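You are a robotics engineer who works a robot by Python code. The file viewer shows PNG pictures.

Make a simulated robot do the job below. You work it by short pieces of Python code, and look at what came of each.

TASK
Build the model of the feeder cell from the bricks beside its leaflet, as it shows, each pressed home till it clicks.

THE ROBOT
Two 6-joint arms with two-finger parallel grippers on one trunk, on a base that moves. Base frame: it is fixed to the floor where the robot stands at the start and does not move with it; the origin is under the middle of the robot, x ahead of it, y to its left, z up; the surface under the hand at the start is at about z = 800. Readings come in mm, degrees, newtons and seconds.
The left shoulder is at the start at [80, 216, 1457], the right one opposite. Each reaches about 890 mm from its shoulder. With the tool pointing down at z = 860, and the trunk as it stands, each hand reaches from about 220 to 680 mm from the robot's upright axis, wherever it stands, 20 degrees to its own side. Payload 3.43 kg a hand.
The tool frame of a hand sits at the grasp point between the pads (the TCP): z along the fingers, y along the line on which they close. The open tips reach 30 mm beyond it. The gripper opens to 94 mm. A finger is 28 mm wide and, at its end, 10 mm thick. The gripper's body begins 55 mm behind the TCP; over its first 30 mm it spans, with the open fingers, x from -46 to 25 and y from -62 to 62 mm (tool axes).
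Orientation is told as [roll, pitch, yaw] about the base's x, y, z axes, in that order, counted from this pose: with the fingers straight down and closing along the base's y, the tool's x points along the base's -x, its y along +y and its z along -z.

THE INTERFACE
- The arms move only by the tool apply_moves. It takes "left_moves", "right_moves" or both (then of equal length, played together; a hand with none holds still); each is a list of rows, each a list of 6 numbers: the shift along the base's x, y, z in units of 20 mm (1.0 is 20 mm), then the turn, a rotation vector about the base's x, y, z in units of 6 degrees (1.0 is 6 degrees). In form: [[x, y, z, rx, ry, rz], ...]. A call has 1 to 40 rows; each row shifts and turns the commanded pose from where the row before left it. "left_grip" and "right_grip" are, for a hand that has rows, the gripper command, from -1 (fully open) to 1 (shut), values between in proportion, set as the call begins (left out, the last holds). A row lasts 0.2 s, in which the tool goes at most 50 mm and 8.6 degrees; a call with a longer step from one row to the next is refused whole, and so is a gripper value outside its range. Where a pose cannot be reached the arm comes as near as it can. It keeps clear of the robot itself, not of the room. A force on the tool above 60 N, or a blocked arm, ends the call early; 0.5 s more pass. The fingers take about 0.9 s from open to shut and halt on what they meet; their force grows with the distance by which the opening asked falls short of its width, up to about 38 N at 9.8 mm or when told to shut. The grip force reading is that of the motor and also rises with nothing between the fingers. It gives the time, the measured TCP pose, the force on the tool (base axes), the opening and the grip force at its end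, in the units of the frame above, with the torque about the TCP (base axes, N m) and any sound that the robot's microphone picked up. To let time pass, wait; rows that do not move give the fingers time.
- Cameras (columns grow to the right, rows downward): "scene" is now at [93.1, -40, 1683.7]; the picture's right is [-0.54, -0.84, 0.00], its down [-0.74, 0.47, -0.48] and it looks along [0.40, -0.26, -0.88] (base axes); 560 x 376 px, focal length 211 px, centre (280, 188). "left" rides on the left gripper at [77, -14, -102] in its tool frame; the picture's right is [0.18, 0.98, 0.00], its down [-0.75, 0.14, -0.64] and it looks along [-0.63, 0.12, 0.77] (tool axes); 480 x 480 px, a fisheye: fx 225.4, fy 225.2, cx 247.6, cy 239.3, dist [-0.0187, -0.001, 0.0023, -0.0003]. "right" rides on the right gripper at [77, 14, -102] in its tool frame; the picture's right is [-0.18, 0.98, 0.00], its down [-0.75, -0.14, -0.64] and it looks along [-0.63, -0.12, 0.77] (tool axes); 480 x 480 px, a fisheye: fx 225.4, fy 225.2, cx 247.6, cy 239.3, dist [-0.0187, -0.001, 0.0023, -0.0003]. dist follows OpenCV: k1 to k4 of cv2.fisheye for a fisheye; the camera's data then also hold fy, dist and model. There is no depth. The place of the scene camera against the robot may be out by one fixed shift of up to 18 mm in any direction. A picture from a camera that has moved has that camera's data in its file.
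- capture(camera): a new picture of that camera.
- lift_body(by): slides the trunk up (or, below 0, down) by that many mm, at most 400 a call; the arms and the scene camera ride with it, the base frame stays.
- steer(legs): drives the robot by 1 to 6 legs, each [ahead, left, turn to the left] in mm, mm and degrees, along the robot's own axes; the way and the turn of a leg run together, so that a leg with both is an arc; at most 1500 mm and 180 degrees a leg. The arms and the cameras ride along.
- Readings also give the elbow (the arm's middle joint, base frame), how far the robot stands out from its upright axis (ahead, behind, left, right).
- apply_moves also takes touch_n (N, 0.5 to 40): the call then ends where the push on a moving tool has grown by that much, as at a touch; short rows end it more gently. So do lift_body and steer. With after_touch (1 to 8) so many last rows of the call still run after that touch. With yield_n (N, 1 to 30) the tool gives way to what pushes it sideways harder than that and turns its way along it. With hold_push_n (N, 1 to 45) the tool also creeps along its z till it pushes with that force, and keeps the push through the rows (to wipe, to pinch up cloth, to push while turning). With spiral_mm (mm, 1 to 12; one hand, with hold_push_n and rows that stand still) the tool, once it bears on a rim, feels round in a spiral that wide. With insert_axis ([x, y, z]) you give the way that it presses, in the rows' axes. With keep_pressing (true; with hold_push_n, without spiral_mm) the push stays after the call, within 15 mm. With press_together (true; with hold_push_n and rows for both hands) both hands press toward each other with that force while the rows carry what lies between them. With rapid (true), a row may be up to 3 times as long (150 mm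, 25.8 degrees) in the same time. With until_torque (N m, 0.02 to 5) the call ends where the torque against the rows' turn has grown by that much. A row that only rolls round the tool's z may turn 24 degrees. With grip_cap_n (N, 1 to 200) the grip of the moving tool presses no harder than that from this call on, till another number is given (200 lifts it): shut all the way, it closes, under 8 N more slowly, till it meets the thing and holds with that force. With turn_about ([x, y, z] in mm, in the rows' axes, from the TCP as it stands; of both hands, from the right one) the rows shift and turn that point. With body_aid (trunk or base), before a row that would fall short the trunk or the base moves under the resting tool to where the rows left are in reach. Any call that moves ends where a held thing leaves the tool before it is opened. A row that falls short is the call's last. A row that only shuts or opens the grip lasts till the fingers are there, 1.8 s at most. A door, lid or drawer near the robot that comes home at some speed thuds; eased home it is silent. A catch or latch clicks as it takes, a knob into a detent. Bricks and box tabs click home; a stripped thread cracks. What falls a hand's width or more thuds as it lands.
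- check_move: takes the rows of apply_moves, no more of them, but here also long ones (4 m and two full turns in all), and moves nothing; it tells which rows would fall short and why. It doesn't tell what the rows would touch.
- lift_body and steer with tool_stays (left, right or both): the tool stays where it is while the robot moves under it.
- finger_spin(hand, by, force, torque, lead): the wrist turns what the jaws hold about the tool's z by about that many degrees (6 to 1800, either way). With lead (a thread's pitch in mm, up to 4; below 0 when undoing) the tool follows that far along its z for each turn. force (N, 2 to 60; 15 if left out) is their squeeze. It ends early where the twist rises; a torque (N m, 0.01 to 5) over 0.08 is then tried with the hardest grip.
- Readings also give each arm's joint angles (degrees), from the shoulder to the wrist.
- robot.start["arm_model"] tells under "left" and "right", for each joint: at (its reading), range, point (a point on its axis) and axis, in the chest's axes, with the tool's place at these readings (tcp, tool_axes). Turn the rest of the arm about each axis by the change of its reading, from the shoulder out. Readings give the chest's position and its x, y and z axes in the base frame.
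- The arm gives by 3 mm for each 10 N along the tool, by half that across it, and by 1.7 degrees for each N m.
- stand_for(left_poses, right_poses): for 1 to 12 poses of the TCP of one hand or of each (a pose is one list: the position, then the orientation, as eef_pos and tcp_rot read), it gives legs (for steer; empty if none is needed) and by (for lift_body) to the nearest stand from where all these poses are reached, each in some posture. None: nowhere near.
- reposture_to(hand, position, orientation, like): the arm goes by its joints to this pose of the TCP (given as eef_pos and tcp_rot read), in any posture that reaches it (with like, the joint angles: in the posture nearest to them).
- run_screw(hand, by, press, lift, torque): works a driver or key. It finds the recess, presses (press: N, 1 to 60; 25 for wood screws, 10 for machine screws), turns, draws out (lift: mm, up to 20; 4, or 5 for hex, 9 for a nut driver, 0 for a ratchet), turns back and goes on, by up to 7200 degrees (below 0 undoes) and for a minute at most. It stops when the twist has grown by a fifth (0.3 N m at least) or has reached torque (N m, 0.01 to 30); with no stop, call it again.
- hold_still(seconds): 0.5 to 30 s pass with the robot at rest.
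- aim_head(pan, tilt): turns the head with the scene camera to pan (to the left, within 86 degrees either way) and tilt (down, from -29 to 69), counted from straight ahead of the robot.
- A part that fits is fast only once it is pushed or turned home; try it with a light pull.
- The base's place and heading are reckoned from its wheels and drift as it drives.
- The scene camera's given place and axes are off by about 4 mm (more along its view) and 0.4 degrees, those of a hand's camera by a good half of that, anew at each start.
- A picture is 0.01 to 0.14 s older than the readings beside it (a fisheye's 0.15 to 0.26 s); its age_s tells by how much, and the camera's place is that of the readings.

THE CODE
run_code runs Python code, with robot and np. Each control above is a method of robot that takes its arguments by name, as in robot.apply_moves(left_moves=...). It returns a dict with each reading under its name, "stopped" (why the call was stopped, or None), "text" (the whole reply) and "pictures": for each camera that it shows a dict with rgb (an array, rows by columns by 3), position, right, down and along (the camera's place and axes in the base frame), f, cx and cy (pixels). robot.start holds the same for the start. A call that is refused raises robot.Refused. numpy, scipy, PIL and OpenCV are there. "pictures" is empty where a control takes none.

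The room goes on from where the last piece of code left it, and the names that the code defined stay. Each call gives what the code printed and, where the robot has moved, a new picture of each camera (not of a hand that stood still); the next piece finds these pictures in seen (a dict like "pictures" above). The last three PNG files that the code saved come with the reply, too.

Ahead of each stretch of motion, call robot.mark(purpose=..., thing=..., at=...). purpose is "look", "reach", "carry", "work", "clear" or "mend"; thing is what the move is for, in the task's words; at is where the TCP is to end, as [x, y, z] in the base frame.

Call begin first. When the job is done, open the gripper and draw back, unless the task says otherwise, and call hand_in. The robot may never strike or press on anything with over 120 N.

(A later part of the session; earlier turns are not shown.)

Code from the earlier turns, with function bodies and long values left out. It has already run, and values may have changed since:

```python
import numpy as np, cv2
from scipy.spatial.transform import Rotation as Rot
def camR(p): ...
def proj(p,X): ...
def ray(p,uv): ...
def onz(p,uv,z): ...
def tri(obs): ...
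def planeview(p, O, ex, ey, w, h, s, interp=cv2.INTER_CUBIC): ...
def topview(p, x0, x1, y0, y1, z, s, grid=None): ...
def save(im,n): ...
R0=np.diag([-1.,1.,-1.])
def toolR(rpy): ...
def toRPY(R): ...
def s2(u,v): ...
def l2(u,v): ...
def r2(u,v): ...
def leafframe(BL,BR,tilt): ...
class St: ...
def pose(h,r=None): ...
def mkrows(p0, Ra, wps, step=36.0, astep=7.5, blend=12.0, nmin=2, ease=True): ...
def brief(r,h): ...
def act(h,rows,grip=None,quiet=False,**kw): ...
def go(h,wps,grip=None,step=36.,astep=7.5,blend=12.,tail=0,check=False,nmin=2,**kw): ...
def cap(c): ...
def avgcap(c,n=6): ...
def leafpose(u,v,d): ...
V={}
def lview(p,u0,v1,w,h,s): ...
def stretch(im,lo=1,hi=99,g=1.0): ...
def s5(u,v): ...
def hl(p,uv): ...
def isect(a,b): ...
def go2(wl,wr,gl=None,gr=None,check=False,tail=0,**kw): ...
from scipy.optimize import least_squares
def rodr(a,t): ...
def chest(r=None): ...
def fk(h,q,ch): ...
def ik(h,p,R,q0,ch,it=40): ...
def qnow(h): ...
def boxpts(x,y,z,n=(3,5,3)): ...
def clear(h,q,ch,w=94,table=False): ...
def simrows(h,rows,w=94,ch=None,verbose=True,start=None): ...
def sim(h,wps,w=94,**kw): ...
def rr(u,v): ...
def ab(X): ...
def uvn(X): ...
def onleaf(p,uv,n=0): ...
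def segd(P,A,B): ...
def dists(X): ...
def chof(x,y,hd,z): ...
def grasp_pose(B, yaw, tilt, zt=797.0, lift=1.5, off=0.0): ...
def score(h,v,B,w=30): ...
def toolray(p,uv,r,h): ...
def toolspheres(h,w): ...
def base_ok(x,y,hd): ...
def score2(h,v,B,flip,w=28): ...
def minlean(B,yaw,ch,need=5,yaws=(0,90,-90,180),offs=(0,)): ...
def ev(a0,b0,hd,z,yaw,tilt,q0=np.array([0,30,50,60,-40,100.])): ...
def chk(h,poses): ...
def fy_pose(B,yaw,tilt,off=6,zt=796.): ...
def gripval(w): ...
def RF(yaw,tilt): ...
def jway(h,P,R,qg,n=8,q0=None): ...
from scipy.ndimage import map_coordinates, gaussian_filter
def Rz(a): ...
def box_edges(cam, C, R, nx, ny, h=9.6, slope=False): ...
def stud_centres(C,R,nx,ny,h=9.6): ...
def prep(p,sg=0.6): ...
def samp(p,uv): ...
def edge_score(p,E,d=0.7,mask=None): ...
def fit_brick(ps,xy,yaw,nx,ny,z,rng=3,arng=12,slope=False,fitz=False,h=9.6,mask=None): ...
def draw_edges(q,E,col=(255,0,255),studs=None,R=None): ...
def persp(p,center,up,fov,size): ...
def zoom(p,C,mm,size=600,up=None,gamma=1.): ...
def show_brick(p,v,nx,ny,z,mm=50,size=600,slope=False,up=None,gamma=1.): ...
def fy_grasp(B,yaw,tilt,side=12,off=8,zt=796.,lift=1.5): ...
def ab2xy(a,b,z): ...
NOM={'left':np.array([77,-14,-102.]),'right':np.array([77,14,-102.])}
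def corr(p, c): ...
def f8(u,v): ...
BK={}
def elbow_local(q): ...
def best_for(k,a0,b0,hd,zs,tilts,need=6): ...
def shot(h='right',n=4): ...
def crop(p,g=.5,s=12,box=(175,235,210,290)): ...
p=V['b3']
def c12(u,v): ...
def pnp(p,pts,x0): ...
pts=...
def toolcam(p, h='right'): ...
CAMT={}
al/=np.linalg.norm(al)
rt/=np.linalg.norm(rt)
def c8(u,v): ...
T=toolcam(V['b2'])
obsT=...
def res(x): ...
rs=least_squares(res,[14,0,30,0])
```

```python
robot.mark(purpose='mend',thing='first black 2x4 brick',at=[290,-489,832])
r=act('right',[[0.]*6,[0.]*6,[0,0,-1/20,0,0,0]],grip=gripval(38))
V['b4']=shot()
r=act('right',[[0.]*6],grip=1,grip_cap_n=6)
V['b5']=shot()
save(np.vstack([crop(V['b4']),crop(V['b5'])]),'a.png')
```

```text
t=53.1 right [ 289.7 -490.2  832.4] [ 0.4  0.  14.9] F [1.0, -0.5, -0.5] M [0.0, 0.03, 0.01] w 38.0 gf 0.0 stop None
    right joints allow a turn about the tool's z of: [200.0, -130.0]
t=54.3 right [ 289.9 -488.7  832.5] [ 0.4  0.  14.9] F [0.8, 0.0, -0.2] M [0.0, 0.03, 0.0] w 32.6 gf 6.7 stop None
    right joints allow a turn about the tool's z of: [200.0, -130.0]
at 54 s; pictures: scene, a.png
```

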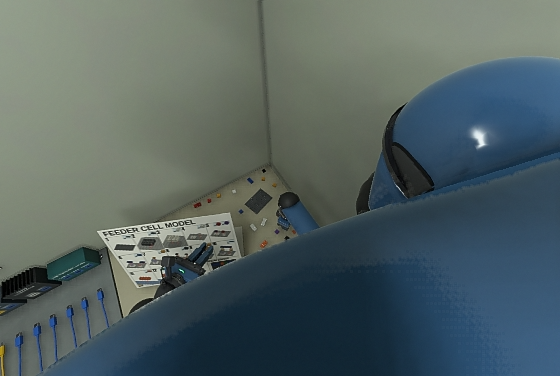

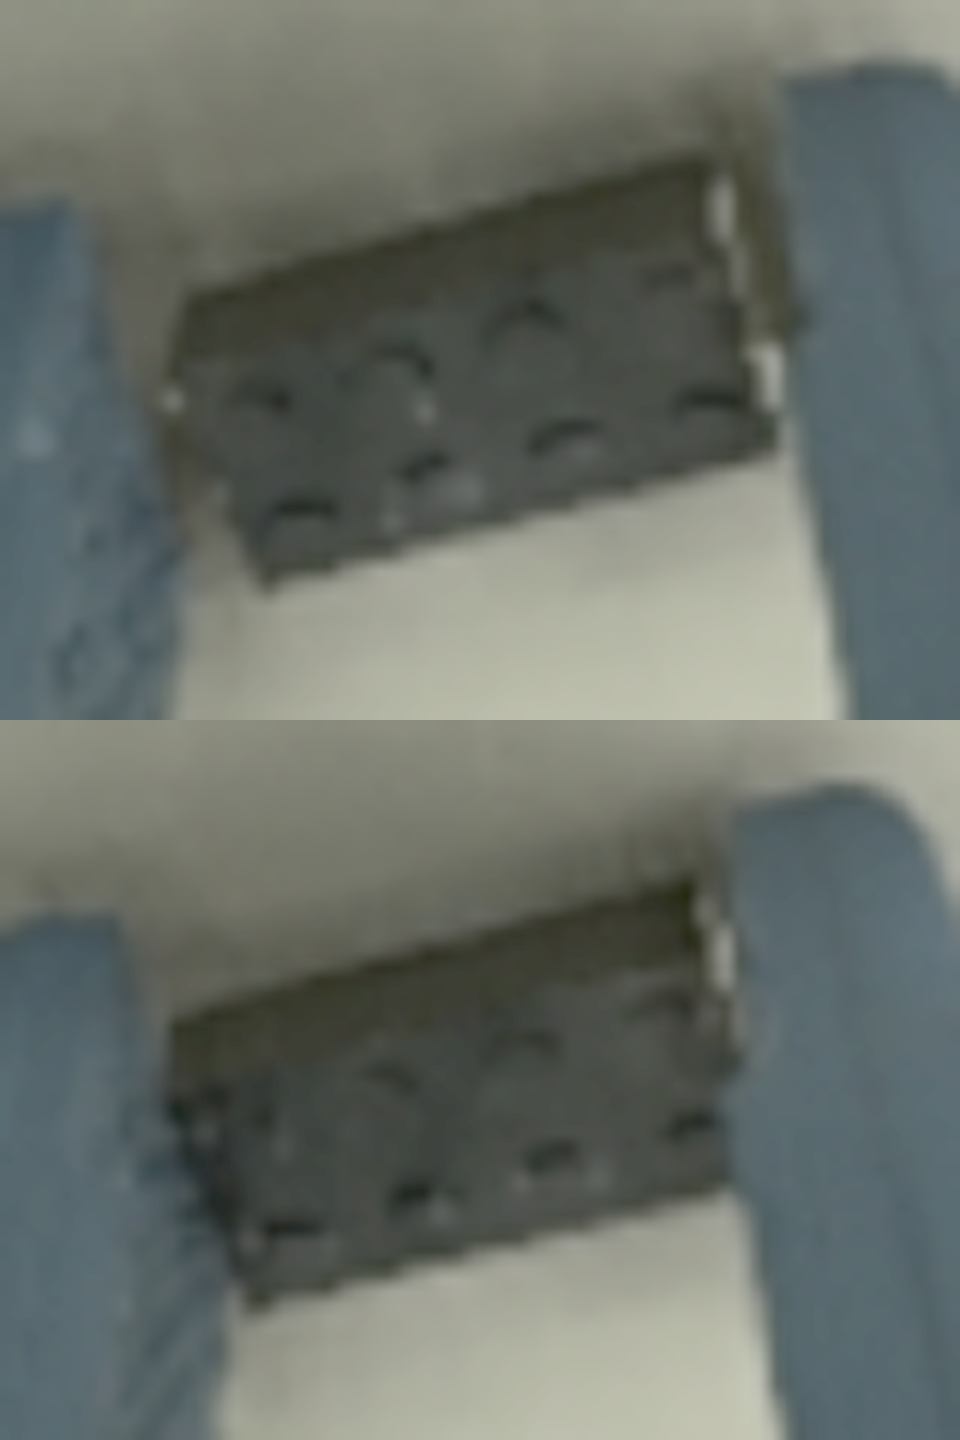

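```python
def ontz(T,uv,z):
    d=ray(T,uv); o=T['position']; return o+d*(z-o[2])/d[2]
for n,pts,z in [('b2',[(155,243),(698,170),(183,543),(732,478)],35.7),('b4',[(188,297),(712,155),(263,592),(778,452)],34.7),('b5',[(172,303),(693,160),(245,590),(730,470)],34.7)]:
    X=[ontz(T,c12(*uv),z if i<2 else z-9.6) for i,uv in enumerate(pts)]
    print(n,np.round(X,1).tolist(),[round(np.degrees(np.arctan2((X[i+1]-X[i])[0],(X[i+1]-X[i])[1])),1) for i in (0,2)])
    v=fit_brick(V[n],(290,-489),106,4,2,796,rng=2,arng=6); print(v)
save(np.hstack([show_brick(V['b2'],fit_brick(V['b2'],(290,-489),104,4,2,796,rng=2,arng=6),4,2,796,50,700,gamma=.5),show_brick(V['b4'],fit_brick(V['b4'],(290,-489),108,4,2,796,rng=2,arng=6),4,2,796,50,700,gamma=.5)]),'a.png')
```

```text
b2 [[6.4, -17.1, 35.7], [5.3, 14.5, 35.7], [-8.3, -18.2, 26.1], [-9.7, 13.7, 26.1]] [np.float64(-2.0), np.float64(-2.5)]
[ 292.05510237 -488.68631739  105.01701143]
b4 [[3.0, -15.8, 34.7], [6.6, 15.4, 34.7], [-11.9, -14.2, 25.1], [-7.7, 16.5, 25.1]] [np.float64(6.6), np.float64(7.8)]
[ 291.72606674 -487.86026033  111.17020617]
b5 [[2.8, -16.8, 34.7], [6.5, 14.3, 34.7], [-11.6, -15.2, 25.1], [-8.4, 13.6, 25.1]] [np.float64(6.7), np.float64(6.2)]
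[ 291.63230117 -487.55827632  111.05897487]
at 54 s; pictures: a.png
```

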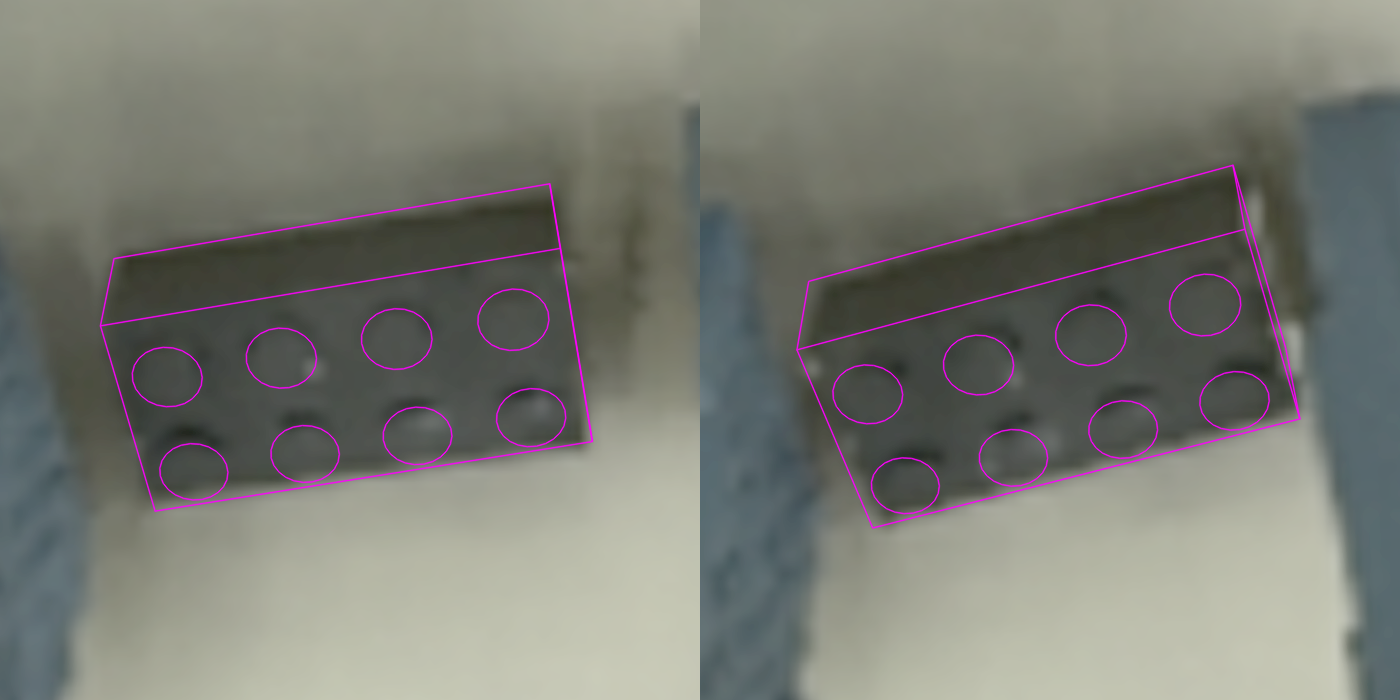

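```python
src6 = r'''
TIPC=np.array([-1.4,-0.1,1.5])   # where the camera sees the tool, against nominal
def camtool(p):
    # tool pose (position, rotation) implied by the camera data of a right-hand picture, as the camera sees the tool
    R=camR(p).T@CAMT['right'][1]; return np.asarray(p['position'])-R@NOM['right']+R@TIPC,R
def intool(p):
    # the same picture, with the camera placed in the tool frame
    q=dict(p); q['position']=NOM['right']-TIPC; q['right'],q['down'],q['along']=CAMT['right'][1]; return q
def handmask(p,w,held=None):
    T=intool(p); M=np.zeros((480*2,480*2),np.uint8)
    def hull(P):
        u=proj(T,P)*2+0.5; cv2.fillConvexPoly(M,cv2.convexHull(np.round(u).astype(np.int32)),255)
    for s in (1,-1):
        hull(boxpts((-14,14),(s*(w/2+0.3),s*(w/2+11)),(5,30.3),(3,2,3)))
        hull(boxpts((-14,14),(s*(w/2-0.3),s*(w/2+16)),(-55,6),(3,2,5)))
    for y in range(-60,60,10): hull(boxpts((-25,25),(y,y+10),(-110,-52),(2,2,4)))
    for y in range(-50,50,10): hull(boxpts((-25,30),(y,y+10),(-150,-100),(2,2,4)))
    if held is not None: hull(held)
    yy,xx=np.mgrid[:960,:960]; M[np.hypot(xx/2-247.6,yy/2-239.3)>240]=255
    M[:6]=255; M[-6:]=255; M[:,:6]=255; M[:,-6:]=255
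    return M
def addhull(M,p,P):
    u=proj(p,P)*2+0.5; cv2.fillConvexPoly(M,cv2.convexHull(np.round(u).astype(np.int32)),255); return M
def lin(p):
    if '_l' not in p: p['_l']=[gaussian_filter(p['rgb'][...,k].astype(float),0.4) for k in range(3)]
    return p['_l']
def measure_edges(p,E,M=None,rng=2.0,seg=3.0,gmin=4.,marg=2.0):
    # returns list of (edge index, t, uv, normal, weight)
    out=[]; L=lin(p); offs=np.arange(-rng-1,rng+1.01,0.25)
    if M is not None:
        if p.get('_Mid') is not M: p['_D']=cv2.distanceTransform(255-M,cv2.DIST_L2,3)/2; p['_Mid']=M
        D=p['_D']
    for ie,(A,B,c) in enumerate(E):
        ln_=np.linalg.norm(B-A); n=max(int((ln_-2)/seg),1); ts=(1+(np.arange(n)+.5)*(ln_-2)/n)/ln_
        for t in ts:
            tt=t+np.linspace(-.5,.5,4)*(ln_-2)/n/ln_*0.75; u=proj(p,A+tt[:,None]*(B-A)); tg=u[-1]-u[0]
            if np.linalg.norm(tg)<0.5: continue
            tg/=np.linalg.norm(tg); nn=np.array([-tg[1],tg[0]]); u0=proj(p,A+t*(B-A))
            if u.min()<3 or u.max()>476: continue
            if M is not None and D[np.round(u[:,1]*2).astype(int),np.round(u[:,0]*2).astype(int)].min()<marg: continue
            S=u[None]+offs[:,None,None]*nn
            pr=np.stack([map_coordinates(ch,[S[...,1],S[...,0]],order=1).mean(1) for ch in L],-1)
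            g=np.linalg.norm(pr[4:]-pr[:-4],axis=-1); o=offs[2:-2]
            gw=g*np.exp(-o**2/(2*(rng*1.2)**2)); i=int(np.argmax(gw))
            while 0<i<len(g)-1 and max(g[i-1],g[i+1])>g[i]: i+=1 if g[i+1]>g[i-1] else -1
            if i<2 or i>len(g)-3 or g[i]<gmin: continue
            a,b=max(i-3,0),min(i+4,len(g)); ww=np.maximum(g[a:b]-0.6*g[i],0); d=(o[a:b]*ww).sum()/ww.sum()
            out.append((ie,t,u0+d*nn,nn,min(g[i]/30,1.)))
    return out
def fit_model(ps,edgefun,x0,prior,Ms=None,rngs=(2.5,1.5,1.25),info=False,**kw):
    # edgefun(p,x) -> edges; the last parameter is an outward shift of the outline in px
    if isinstance(ps,dict): ps=[ps]; Ms=[Ms]
    Ms=Ms or [None]*len(ps); x=np.array(list(x0)+[0.]); x00=x.copy(); sg=np.array(list(prior)+[0.3])
    for rng in rngs:
        Ob=[]
        for p,M in zip(ps,Ms):
            E=edgefun(p,x[:-1],x[:-1]); ms=measure_edges(p,E,M,rng,**kw)
            if not ms: continue
            cen=proj(p,np.mean([e[0] for e in E]+[e[1] for e in E],0)); ie=np.array([m[0] for m in ms]); t=np.array([m[1] for m in ms]); uv=np.array([m[2] for m in ms]); nn=np.array([m[3] for m in ms]); w=np.array([m[4] for m in ms])
            sil=np.array([E[i][2]==1 for i in ie])*np.sign(((uv-cen)*nn).sum(1)); Ob.append((p,ie,t,uv,nn,w,sil))
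        xr=x[:-1].copy()
        def res(y):
            o=[]
            for p,ie,t,uv,nn,w,sil in Ob:
                E=edgefun(p,y[:-1],xr); A=np.array([e[0] for e in E])[ie]; B=np.array([e[1] for e in E])[ie]
                o.append((((proj(p,A+t[:,None]*(B-A))-uv)*nn).sum(1)+sil*y[-1])*w/0.2)
            return np.concatenate(o+[(y-x00)/sg])
        r=least_squares(res,x,loss='soft_l1',x_scale=np.minimum(sg,1)); x=r.x
    sd=np.sqrt(np.diag(np.linalg.inv(r.jac.T@r.jac))); n=len(r.fun)-len(x)
    if info: return x,sd,n,float(np.sqrt(np.mean(r.fun[:n]**2))*0.2),Ob
    return x[:-1]
def brick_geom(nx,ny,h=9.6,slope=False):
    a,b=nx*4-0.1,ny*4-0.1
    if slope:
        return np.array([[-a,-b,0],[a,-b,0],[a,b,0],[-a,b,0],[0,-b,h],[a,-b,h],[a,b,h],[0,b,h],[-a,-b,1.7],[-a,b,1.7]]),[(4,5,6,7),(0,1,5,4,8),(1,2,6,5),(2,3,9,7,6),(3,0,8,9),(8,4,7,9)]
    return np.array([[-a,-b,0],[a,-b,0],[a,b,0],[-a,b,0],[-a,-b,h],[a,-b,h],[a,b,h],[-a,b,h]]),[(4,5,6,7),(0,1,5,4),(1,2,6,5),(2,3,7,6),(3,0,4,7)]
def vis_edges(cam,Vv,F,C,R,thin=0.):
    W=Vv@R.T+C; E={}
    for f in F:
        n=np.cross(W[f[1]]-W[f[0]],W[f[2]]-W[f[1]]); d=cam-W[list(f)].mean(0)
        if n@d>0:
            for i in range(len(f)):
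                k=tuple(sorted((f[i],f[(i+1)%len(f)]))); E.setdefault(k,[]).append(n@d/np.linalg.norm(n)/np.linalg.norm(d))
    # inner edges next to a face seen edge-on are left out
    return [(i,j,len(c)) for (i,j),c in E.items() if len(c)==1 or min(c)>thin]
def fit2(ps,v,nx,ny,z,sz=0.01,Ms=None,slope=False,h=9.6,Rb=None,show=False,**kw):
    # pose x,y,yaw,z of a brick; Rb turns its frame (for fits in tool axes)
    Vv,F=brick_geom(nx,ny,h,slope); Rb=np.eye(3) if Rb is None else Rb; Ob_=kw.pop('Ob',np.zeros(3))
    def ef(p,x,xr):
        ed=vis_edges(np.asarray(p['position']),Vv,F,Ob_+Rb@np.array([xr[0],xr[1],xr[3]]),Rb@Rz(xr[2]),0.25)
        W=Vv@(Rb@Rz(x[2])).T+Ob_+Rb@np.array([x[0],x[1],x[3]]); return [(W[i],W[j],c) for i,j,c in ed]
    x,sd,n,rms,Ob=fit_model(ps,ef,[v[0],v[1],v[2],z],[5,5,20,sz],Ms,info=True,**kw)
    if show: print('   fit',np.round(x,2),'sd',np.round(sd,2),'n',n,'rms %.2f'%rms)
    return x[:4]
'''
open('h6.py','w').write(src6); exec(src6)
for n,w,y in [('b1',46,104),('b2',46,104),('b4',38,111),('b5',32.6,111)]:
    print(n,np.round(toRPY(camtool(V[n])[1]),1)); fit2(V[n],(291.5,-489,y),4,2,796,3,handmask(V[n],w),show=True)
for k in ('beam','blackB','orange','k2A','green'):
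    b=BK[k]; print(k)
    for n in ('b1','b2','b5'):
        v=fit_brick(V[n],b['v'][:2],b['v'][2],b['nx'],b['ny'],796,rng=2,arng=0); fit2(V[n],v,b['nx'],b['ny'],796,5,handmask(V[n],46),show=True)
M=handmask(V['b5'],32.6); im=cv2.resize(V['b5']['rgb'],None,fx=2,fy=2,interpolation=cv2.INTER_CUBIC); im[cv2.Canny(M,10,20)>0]=(255,0,0); save(im,'a.png')
```

```text
b1 [-0.   0.  14.4]
   fit [ 2.8963e+02 -4.9054e+02  1.0307e+02  7.9866e+02 -1.8000e-01] sd [0.66 0.06 0.34 1.32 0.13] n 34 rms 0.12
b2 [ 0.1  0.  14.8]
   fit [ 2.9073e+02 -4.8866e+02  1.0275e+02  7.9824e+02 -3.7000e-01] sd [0.92 0.11 0.36 1.54 0.19] n 34 rms 0.13
b4 [ 0.5  0.2 14.8]
   fit [ 2.9389e+02 -4.8744e+02  1.1167e+02  7.9234e+02  1.2000e-01] sd [0.88 0.13 0.33 1.49 0.17] n 33 rms 0.13
b5 [ 0.5  0.2 14.9]
   fit [ 2.9205e+02 -4.8773e+02  1.1076e+02  7.9551e+02 -5.0000e-02] sd [1.21 0.24 0.37 2.05 0.21] n 21 rms 0.04
beam
   fit [ 2.7834e+02 -5.5267e+02 -2.7120e+01  7.9964e+02 -4.4000e-01] sd [0.18 0.15 0.1  0.46 0.09] n 66 rms 0.30
   fit [ 2.8098e+02 -5.5123e+02 -2.6740e+01  7.9615e+02  1.0000e-02] sd [0.19 0.15 0.13 0.38 0.09] n 64 rms 0.40
   fit [ 2.7978e+02 -5.5056e+02 -2.6730e+01  7.9619e+02  1.0000e-01] sd [0.15 0.14 0.11 0.33 0.07] n 62 rms 0.34
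blackB
   fit [ 2.4369e+02 -4.4098e+02  7.8000e+00  7.9217e+02 -1.1000e-01] sd [0.4  0.62 0.36 1.86 0.18] n 28 rms 0.43
   fit [ 2.4374e+02 -4.4043e+02  7.7800e+00  7.9565e+02  1.3000e-01] sd [0.2  0.31 0.21 0.81 0.12] n 34 rms 0.13
   fit [ 2.4228e+02 -4.3981e+02  7.8900e+00  7.9578e+02  1.4000e-01] sd [0.19 0.31 0.23 0.79 0.12] n 37 rms 0.13
orange
   fit [ 3.0542e+02 -3.5840e+02  8.9730e+01  8.0014e+02 -3.2000e-01] sd [0.92 1.28 0.33 1.55 0.13] n 45 rms 0.28
   fit [ 3.0770e+02 -3.5658e+02  8.9340e+01  7.9795e+02 -3.5000e-01] sd [0.99 1.39 0.34 1.38 0.14] n 33 rms 0.16
   fit [ 3.0587e+02 -3.5616e+02  8.9240e+01  7.9860e+02 -3.7000e-01] sd [1.02 1.47 0.34 1.43 0.15] n 34 rms 0.19
k2A
   fit [ 1.9764e+02 -5.0766e+02 -2.8070e+01  7.9580e+02  5.0000e-02] sd [0.25 0.26 0.64 3.25 0.23] n 16 rms 0.14
   fit [ 1.9959e+02 -5.0569e+02 -2.8050e+01  7.9443e+02  6.0000e-02] sd [0.23 0.21 0.55 2.36 0.25] n 18 rms 0.26
   fit [ 1.9847e+02 -5.0496e+02 -2.8250e+01  7.9743e+02 -1.7000e-01] sd [0.26 0.19 0.53 2.52 0.29] n 18 rms 0.27
green
   fit [ 2.4261e+02 -3.8124e+02  5.0260e+01  7.9828e+02 -1.0000e-01] sd [0.55 1.91 0.7  2.71 0.18] n 24 rms 0.13
   fit [ 2.4463e+02 -3.7981e+02  5.0080e+01  7.9697e+02 -1.8000e-01] sd [0.57 2.03 0.7  2.37 0.22] n 24 rms 0.15
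   fit [ 2.4312e+02 -3.7881e+02  5.0000e+01  7.9691e+02 -1.2000e-01] sd [0.53 1.97 0.67 2.25 0.21] n 24 rms 0.15
at 54 s; pictures: a.png
```

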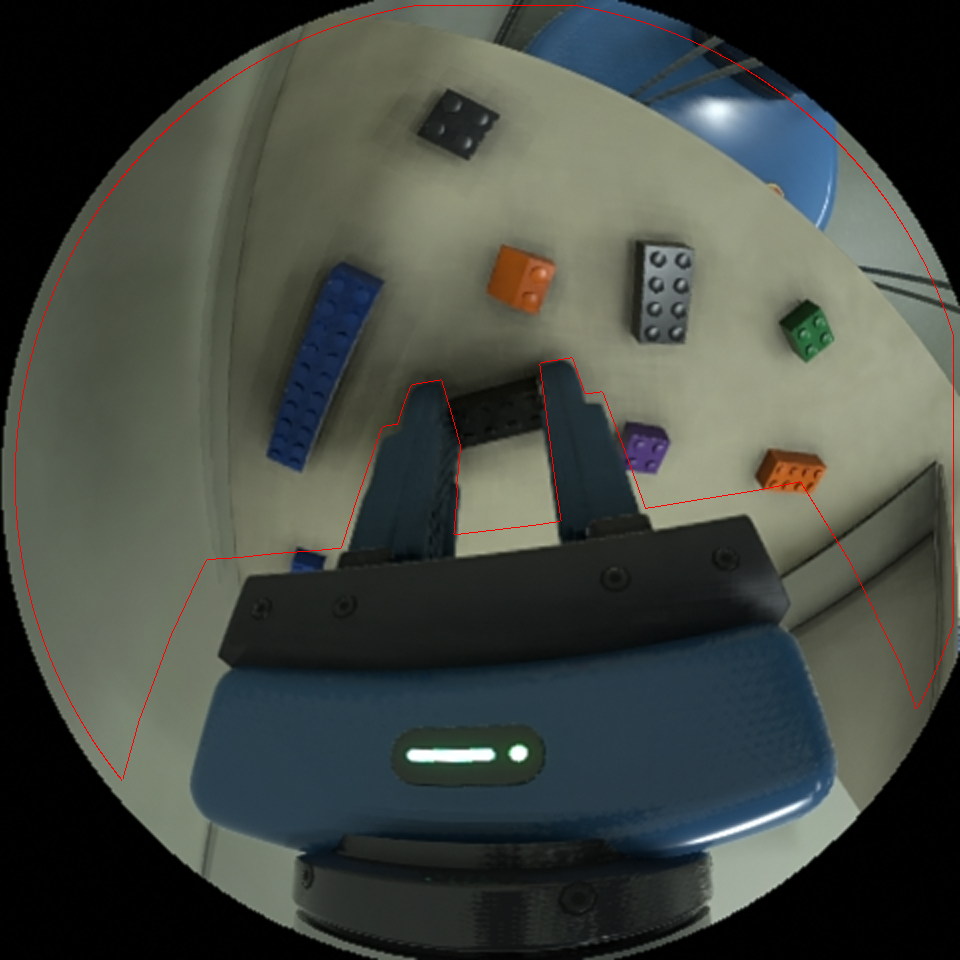

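```python
src6=src6.replace("for y in range(-60,60,10): hull(boxpts((-25,25),(y,y+10),(-110,-52),(2,2,4)))","for y in range(-52,52,8): hull(boxpts((-25,22),(y,y+8),(-110,-54.5),(2,2,4)))").replace("(-25,30),(y,y+10),(-150,-100)","(-25,25),(y,y+10),(-150,-100)")
open('h6.py','w').write(src6); exec(src6)
np.set_printoptions(suppress=True,linewidth=160)
r=act('right',[[0.]*6,[0.]*6,[0.]*6,[1.5/20,0.4/20,0,0,0,6.1/6],[0.]*6],grip=gripval(38))
V['b6']=p=shot(); P,R=camtool(p); v=fit2(p,(292,-488,111),4,2,796,.5,handmask(p,38),show=True); print(np.round(P,1),toRPY(R))
r=act('right',[[0.]*6],grip=1,grip_cap_n=6)
V['b7']=shot()
r=act('right',[[0.]*6]*2,grip=1,grip_cap_n=200)
V['b8']=p=shot(); P,R=camtool(p); v=fit2(p,(292,-488,111),4,2,796,.5,handmask(p,31),show=True); print(np.round(P,1),toRPY(R))
save(np.vstack([crop(V['b7']),crop(V['b8'])]),'a.png')
```

```text
t=56.0 right [ 291.5 -488.   832.7] [ 0.4  0.1 20.9] F [0.6, -0.3, 0.5] M [0.0, 0.03, -0.02] w 37.4 gf 0.1 stop None
    right joints allow a turn about the tool's z of: [210.0, -130.0]
   fit [ 292.86 -485.86  110.91  795.84   -0.1 ] sd [0.33 0.23 0.4  0.53 0.09] n 32 rms 0.12
[ 293.4 -487.7  829.9] [ 0.41151142  0.21763539 21.03289827]
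t=58.2 right [ 291.5 -488.   832.9] [ 0.4  0.2 20.9] F [0.0, -0.3, 0.3] M [0.03, -0.03, 0.0] w 31.2 gf 7.4 stop None
    right joints allow a turn about the tool's z of: [210.0, -130.0]
t=58.9 right [ 291.5 -488.   832.9] [ 0.4  0.2 20.9] F [0.0, -0.6, 1.4] M [0.01, 0.0, 0.03] w 30.7 gf 35.9 stop None
    right joints allow a turn about the tool's z of: [210.0, -130.0]
   fit [ 292.66 -487.75  111.    795.97   -0.12] sd [1.82 4.68 0.45 0.49 0.08] n 16 rms 0.09
[ 293.4 -487.7  830.1] [ 0.41801264  0.23289329 21.01593464]
at 59 s; pictures: scene, right, a.png
```

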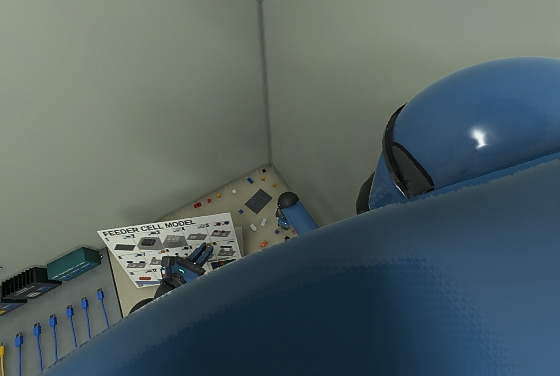

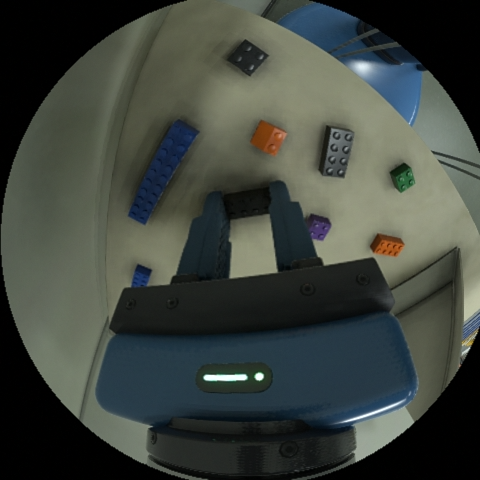

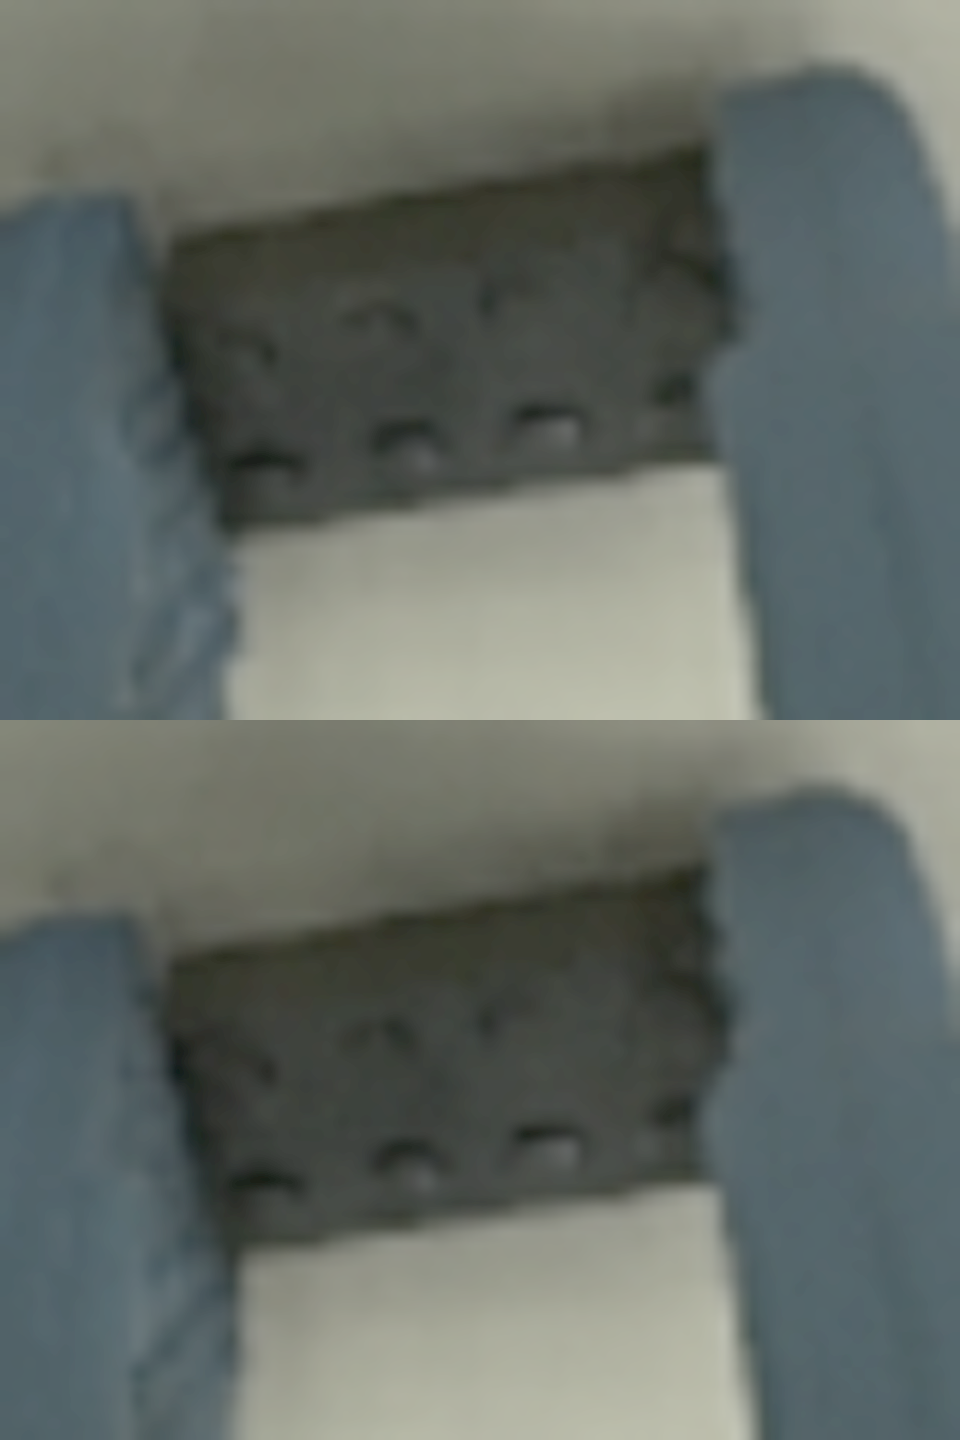

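```python
PC=np.array([468.5,-488.5]); PYAW=0.8
def cell(i,j,pc=None,yaw=None):
    # i,j: position in studs from the plate's front left corner
    pc=PC if pc is None else pc; yaw=PYAW if yaw is None else yaw
    return np.asarray(pc)[:2]+Rz(yaw)[:2,:2]@np.array([(j-5)*8,(7-i)*8])
t=cell(5,3); p0,Ra=pose('right'); R=toolR([0,0,PYAW])
wp=[(p0+[3,0,28],Ra),(np.array([t[0]-15,t[1],863]),R),(np.array([t[0]+0.7,t[1],846]),R)]
sim('right',wp,31)
robot.mark(purpose='carry',thing='first black 2x4 brick',at=[t[0],t[1],836])
r=go('right',wp,blend=8,step=30,tail=2)
V['p1']=p=shot(n=6)
save(topview(p,410,530,-560,-415,799,8,10),'a.png')
save(cv2.resize(p['rgb'][120:290,130:370],None,fx=6,fy=6,interpolation=cv2.INTER_CUBIC),'b.png')
```

```text
clearance [('cam-right', (52, 0)), ('body-right', (59, 0)), ('upper-right', (72, 0)), ('fore-right', (78, 2))] ikerr 0.0 q [ -7.   9.  73.   0. -81. -11.] n 8
t=61.2 right [ 452.9 -473.9  844.4] [0.  0.  0.9] F [-0.3, 0.3, -1.2] M [0.0, -0.01, 0.02] w 30.7 gf 35.9 stop None
    right joints allow a turn about the tool's z of: [180.0, -160.0]
at 61 s; pictures: scene, right, a.png, b.png
```

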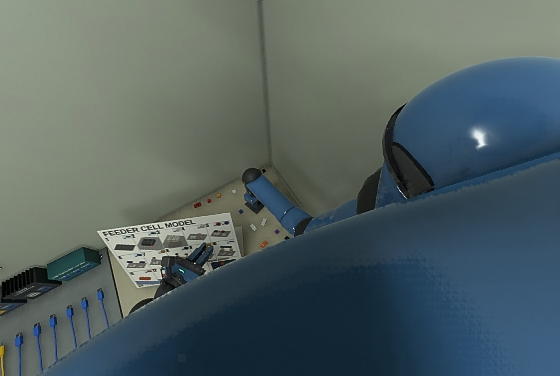

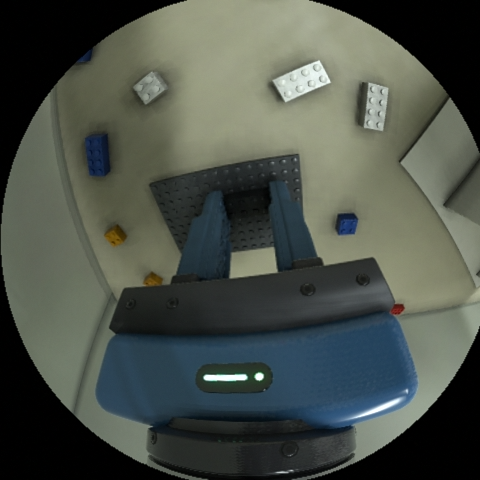

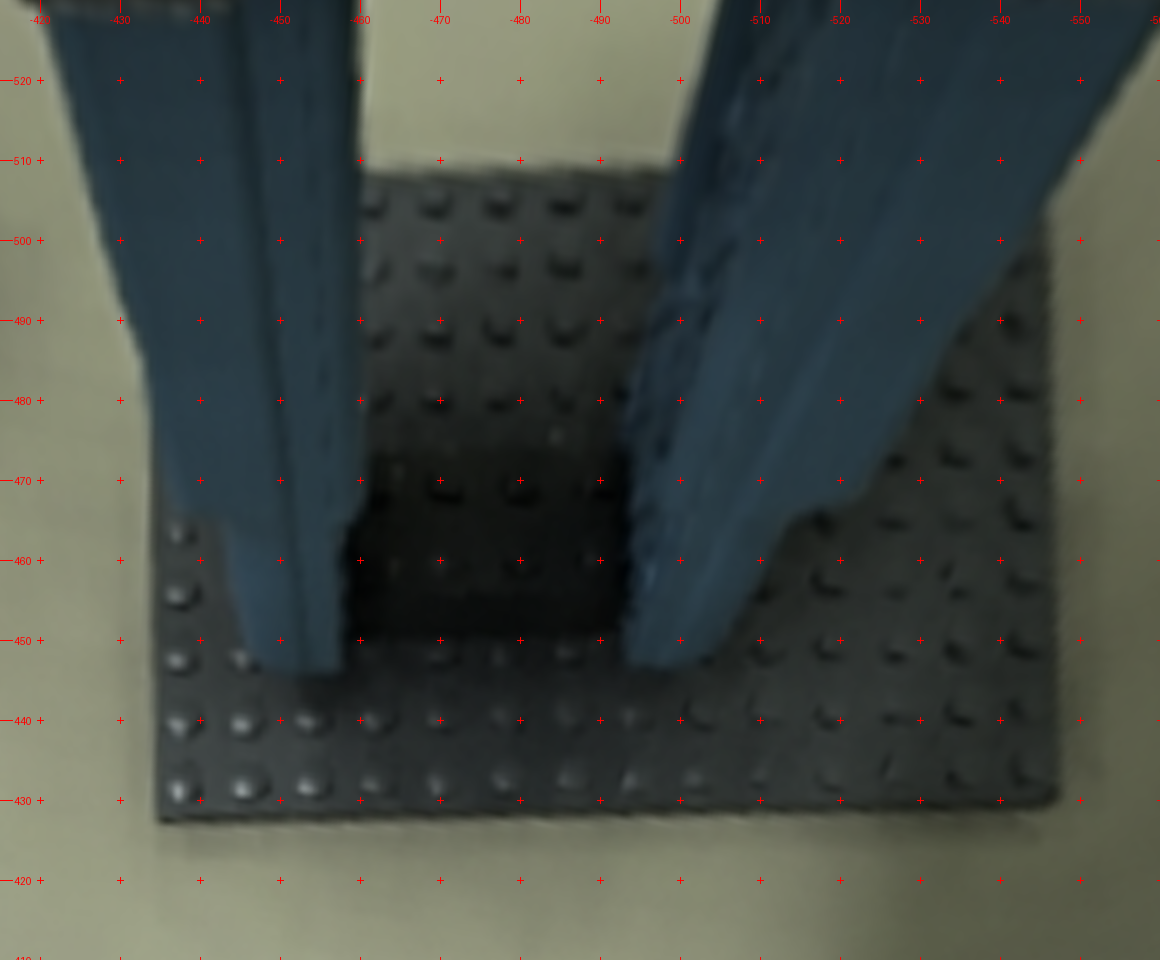

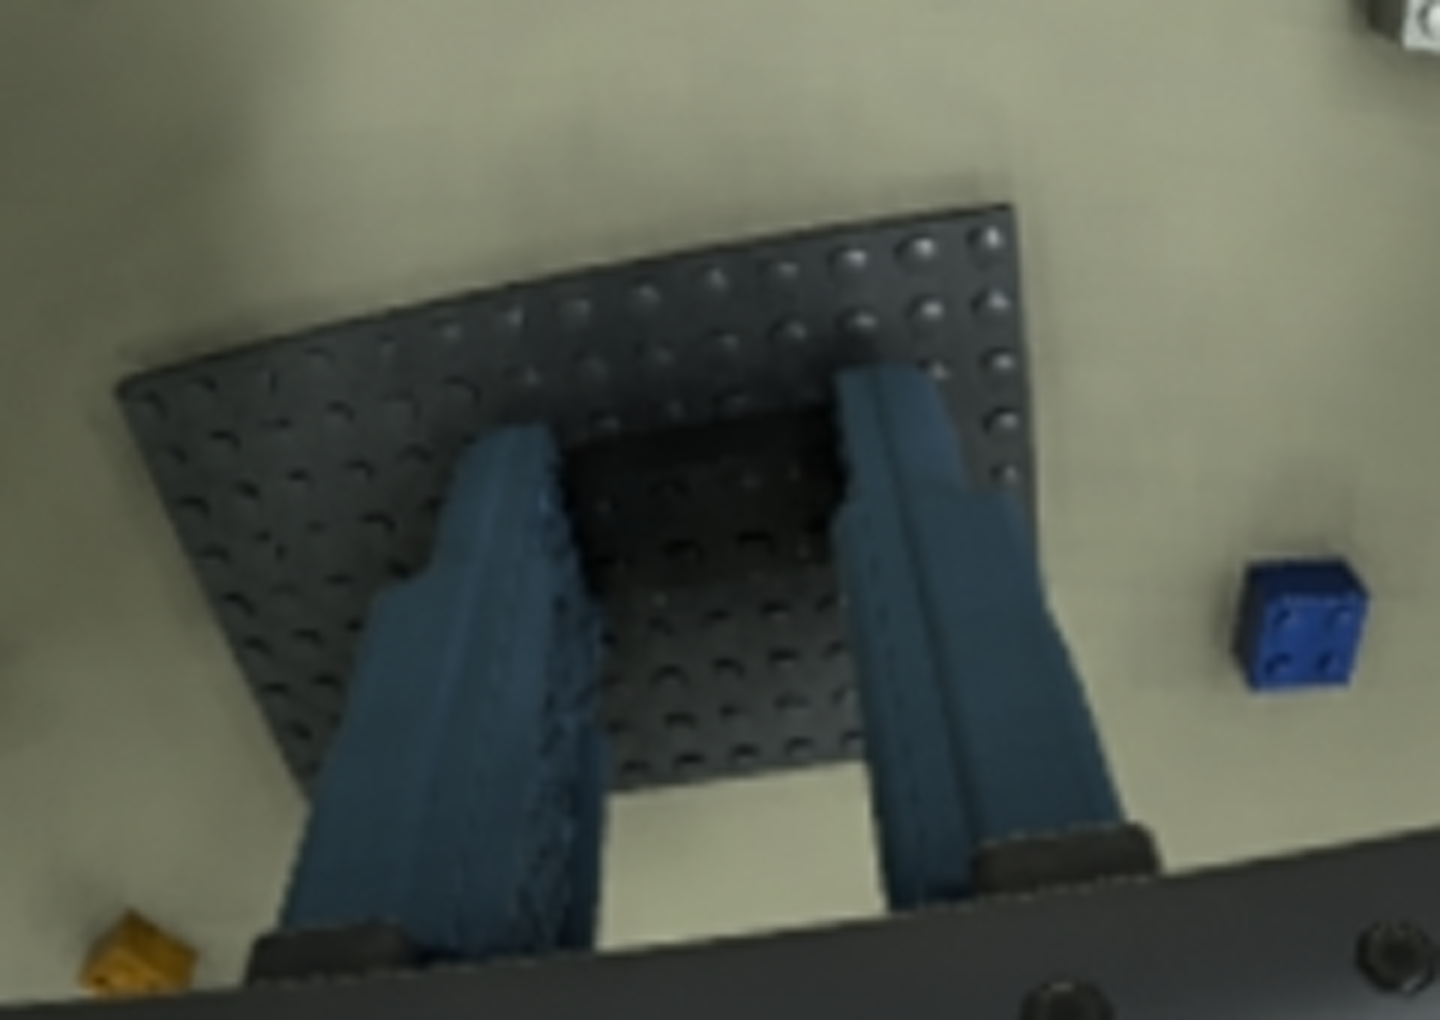

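```python
src7 = r'''
PT=1.6
def plate_geom():
    a,b=40-0.1,56-0.1
    return np.array([[-a,-b,-PT],[a,-b,-PT],[a,b,-PT],[-a,b,-PT],[-a,-b,0],[a,-b,0],[a,b,0],[-a,b,0]]),[(4,5,6,7),(0,1,5,4),(1,2,6,5),(2,3,7,6),(3,0,4,7)]
def plateR(x): return Rot.from_rotvec([x[4],x[5],0],degrees=True).as_matrix()@Rz(x[2])
def plateC(x): return np.array([x[0],x[1],x[3]])
def local(i,j,lev): return np.array([(j-5)*8,(7-i)*8,lev*9.6])
if 'BUILT' not in globals(): BUILT=[]   # (name,i,j,level,nx,ny,yaw on the plate,slope)
def built_pts(b,x,stud=1.7):
    Vv,F=brick_geom(b[4],b[5],9.6+stud); return (Vv@Rz(b[6]).T+local(*b[1:4]))@plateR(x).T+plateC(x)
def fit_plate(p,M,x0,tilt=0.25,show=True,rngs=(6,4,2.5,1.5,1.25),sz=3):
    Vv,F=plate_geom(); M=M.copy(); x0=np.array(x0,float)
    def ef(p,x,xr):
        ed=[e for e in vis_edges(np.asarray(p['position']),Vv,F,plateC(xr),plateR(xr)) if e[2]==1]
        W=Vv@plateR(x).T+plateC(x); return [(W[i],W[j],c) for i,j,c in ed]
    if BUILT:
        M0=M.copy()
        for b in BUILT: addhull(M0,p,built_pts(b,x0))
        x1=fit_model(p,ef,x0,[5,5,3,sz,tilt,tilt],M0,rngs=rngs[:3],gmin=8,marg=4.,seg=4.)
        for b in BUILT: addhull(M,p,built_pts(b,x1))
        x0=np.array([x1[0],x1[1],x1[2],x0[3],0,0]); rngs=rngs[1:]
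    x,sd,n,rms,Ob=fit_model(p,ef,x0,[5,5,3,sz,tilt,tilt],M,rngs=rngs,info=True,gmin=8,seg=3.)
    if show: print('   plate',np.round(x,2),'sd',np.round(sd,2),'n',n,'rms %.2f'%rms)
    p['_Ob']=Ob
    return x[:6]
def show_model(p,x,C,mm=130,size=900,extra=(),gamma=.6,studs=True):
    q=zoom(p,C,mm,size,gamma=gamma); Vv,F=plate_geom(); R=plateR(x); c=plateC(x); W=Vv@R.T+c
    draw_edges(q,[(W[i],W[j],k) for i,j,k in vis_edges(q['position'],Vv,F,c,R) if k==1],(0,255,0),studs=stud_centres(c,R,10,14,0)[::3] if studs else None,R=R)
    for b in BUILT[-4:]:
        draw_edges(q,box_edges(q['position'],R@local(*b[1:4])+c,R@Rz(b[6]),b[4],b[5],9.6,b[7]),(0,255,255))
    for E in extra: draw_edges(q,E,(255,0,255))
    return q['rgb']
'''
open('h7.py','w').write(src7); exec(src7)
p=V['p1']; P,R=camtool(p); print(P,toRPY(R))
M=handmask(p,30.7)
xp=fit_plate(p,M,[468.5,-490,0.9,799,0,0]); xp2=fit_plate(p,M,[468.5,-490,0.9,799,0,0],tilt=1.5)
HB=np.array([0.7,0,34.1])
Bw=P+R@HB; tgt=plateR(xp)@local(5,3,0)+plateC(xp); print('brick',Bw,'target',tgt,'diff',tgt-Bw,'yaw',xp[2]-toRPY(R)[2])
save(show_model(p,xp,plateC(xp),150,1200,[box_edges(p['position'],Bw,R@R0@Rz(90),4,2)]),'a.png')
for k in ('whiteA','whiteB','w2A','blueA','spareB'):
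    b=BK[k]; v=fit_brick(p,b['v'][:2],b['v'][2],b['nx'],b['ny'],797,rng=3,arng=0); print(k,np.round(b['v'],1),end=''); fit2(p,v,b['nx'],b['ny'],797,5,M,show=True)
```

```text
[ 453.62330753 -473.52979651  843.01591601] [-0.02234251  0.06552317  1.03079795]
   plate [ 467.72 -489.91    0.99  800.7     0.07    0.15    0.05] sd [0.39 0.09 0.07 0.64 0.19 0.17 0.25] n 78 rms 0.11
   plate [ 467.72 -489.94    1.03  800.72    0.21    0.24    0.08] sd [0.47 0.1  0.09 0.79 0.28 0.2  0.29] n 78 rms 0.11
brick [ 452.88467022 -473.55638609  808.91674142] target [ 451.44073063 -474.18919515  800.76659382] diff [-1.44393959 -0.63280906 -8.1501476 ] yaw -0.03718751967752365
whiteA [ 393.  -379.1   -7.3]   fit [ 393.45 -379.49   -8.24  797.59    0.07] sd [0.18 0.76 0.24 1.43 0.2 ] n 35 rms 0.11
whiteB [ 375.5 -428.4  113.2]   fit [ 376.26 -427.83  111.36  794.73   -0.01] sd [0.03 0.22 0.18 0.95 0.11] n 30 rms 0.11
w2A [ 361.9 -519.4   23.2]   fit [ 361.34 -517.93   18.78  803.49   -0.76] sd [0.2  0.78 0.61 1.96 0.23] n 18 rms 0.15
blueA [ 392.7 -578.4  -23.4]   fit [ 392.25 -579.91  -19.87  797.2     0.  ] sd [0.21 1.16 0.38 1.41 0.14] n 39 rms 0.08
spareB [ 491.6 -393.1   -2.3]   fit [ 490.2  -396.7    -4.24  798.35   -0.26] sd [1.82 1.01 0.78 2.3  0.18] n 29 rms 0.28
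at 61 s; pictures: a.png
```

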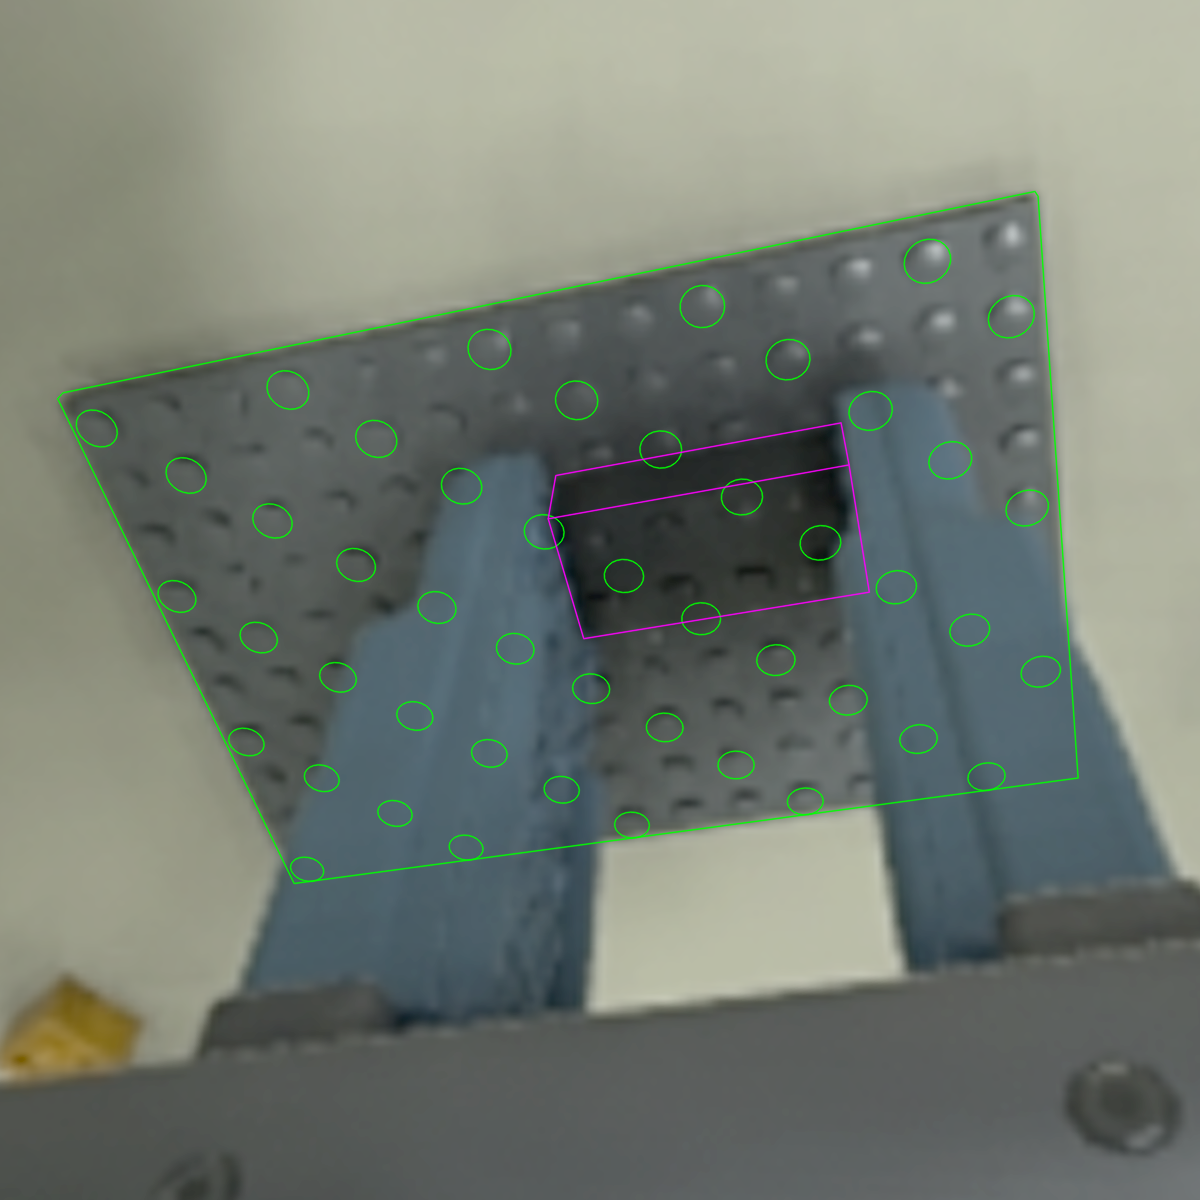

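```python
PT=3.2
xp=fit_plate(p,M,[468.5,-490,0.9,800,0,0])
tgt=plateR(xp)@local(5,3,0)+plateC(xp); d=tgt-Bw; print(d)
rows=[[d[0]/2/20,d[1]/2/20,-2/20,0,0,0]]*2+[[0,0,-1/20,0,0,0]]*8
r=act('right',rows,touch_n=3)
V['p2']=p=shot(n=6); P,R=camtool(p); M=handmask(p,30.7); print(P,toRPY(R))
xp=fit_plate(p,M,[467.7,-490,1,800,0,0]); Bw=P+R@HB; tgt=plateR(xp)@local(5,3,0)+plateC(xp); print('diff',tgt-Bw,'yaw',xp[2]-toRPY(R)[2])
```

```text
plate [ 468.09 -489.83    0.9   800.76   -0.18    0.46   -0.09] sd [0.43 0.1  0.08 0.7  0.21 0.2  0.27] n 79 rms 0.11
[-1.03774754 -0.52991136 -8.07503139]
t=63.4 right [ 450.3 -474.4  837.8] [0.1 0.  1.1] F [0.2, 0.0, 0.6] M [-0.01, -0.02, 0.02] w 30.7 gf 35.8 stop stopped in row 8 (right hand): the force on the tool changed by as much as was asked; the commanded pose now lies on the row's line, as far along as the tool got
    right joints allow a turn about the tool's z of: [180.0, -160.0] | stopped in row 8 (right hand): the force on the tool changed by as much as was asked; the commanded pose now lies on the row's line, as far along as the tool got
[ 453.71064178 -473.60352072  836.02738154] [-0.02896023  0.1315695   1.06030281]
   plate [ 469.13 -489.72    0.84  800.93   -0.2     0.34   -0.17] sd [0.38 0.09 0.08 0.59 0.2  0.18 0.25] n 81 rms 0.12
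diff [-0.03667486 -0.31972524 -0.9565734 ] yaw -0.21886321016803412
at 63 s; pictures: scene, right
```

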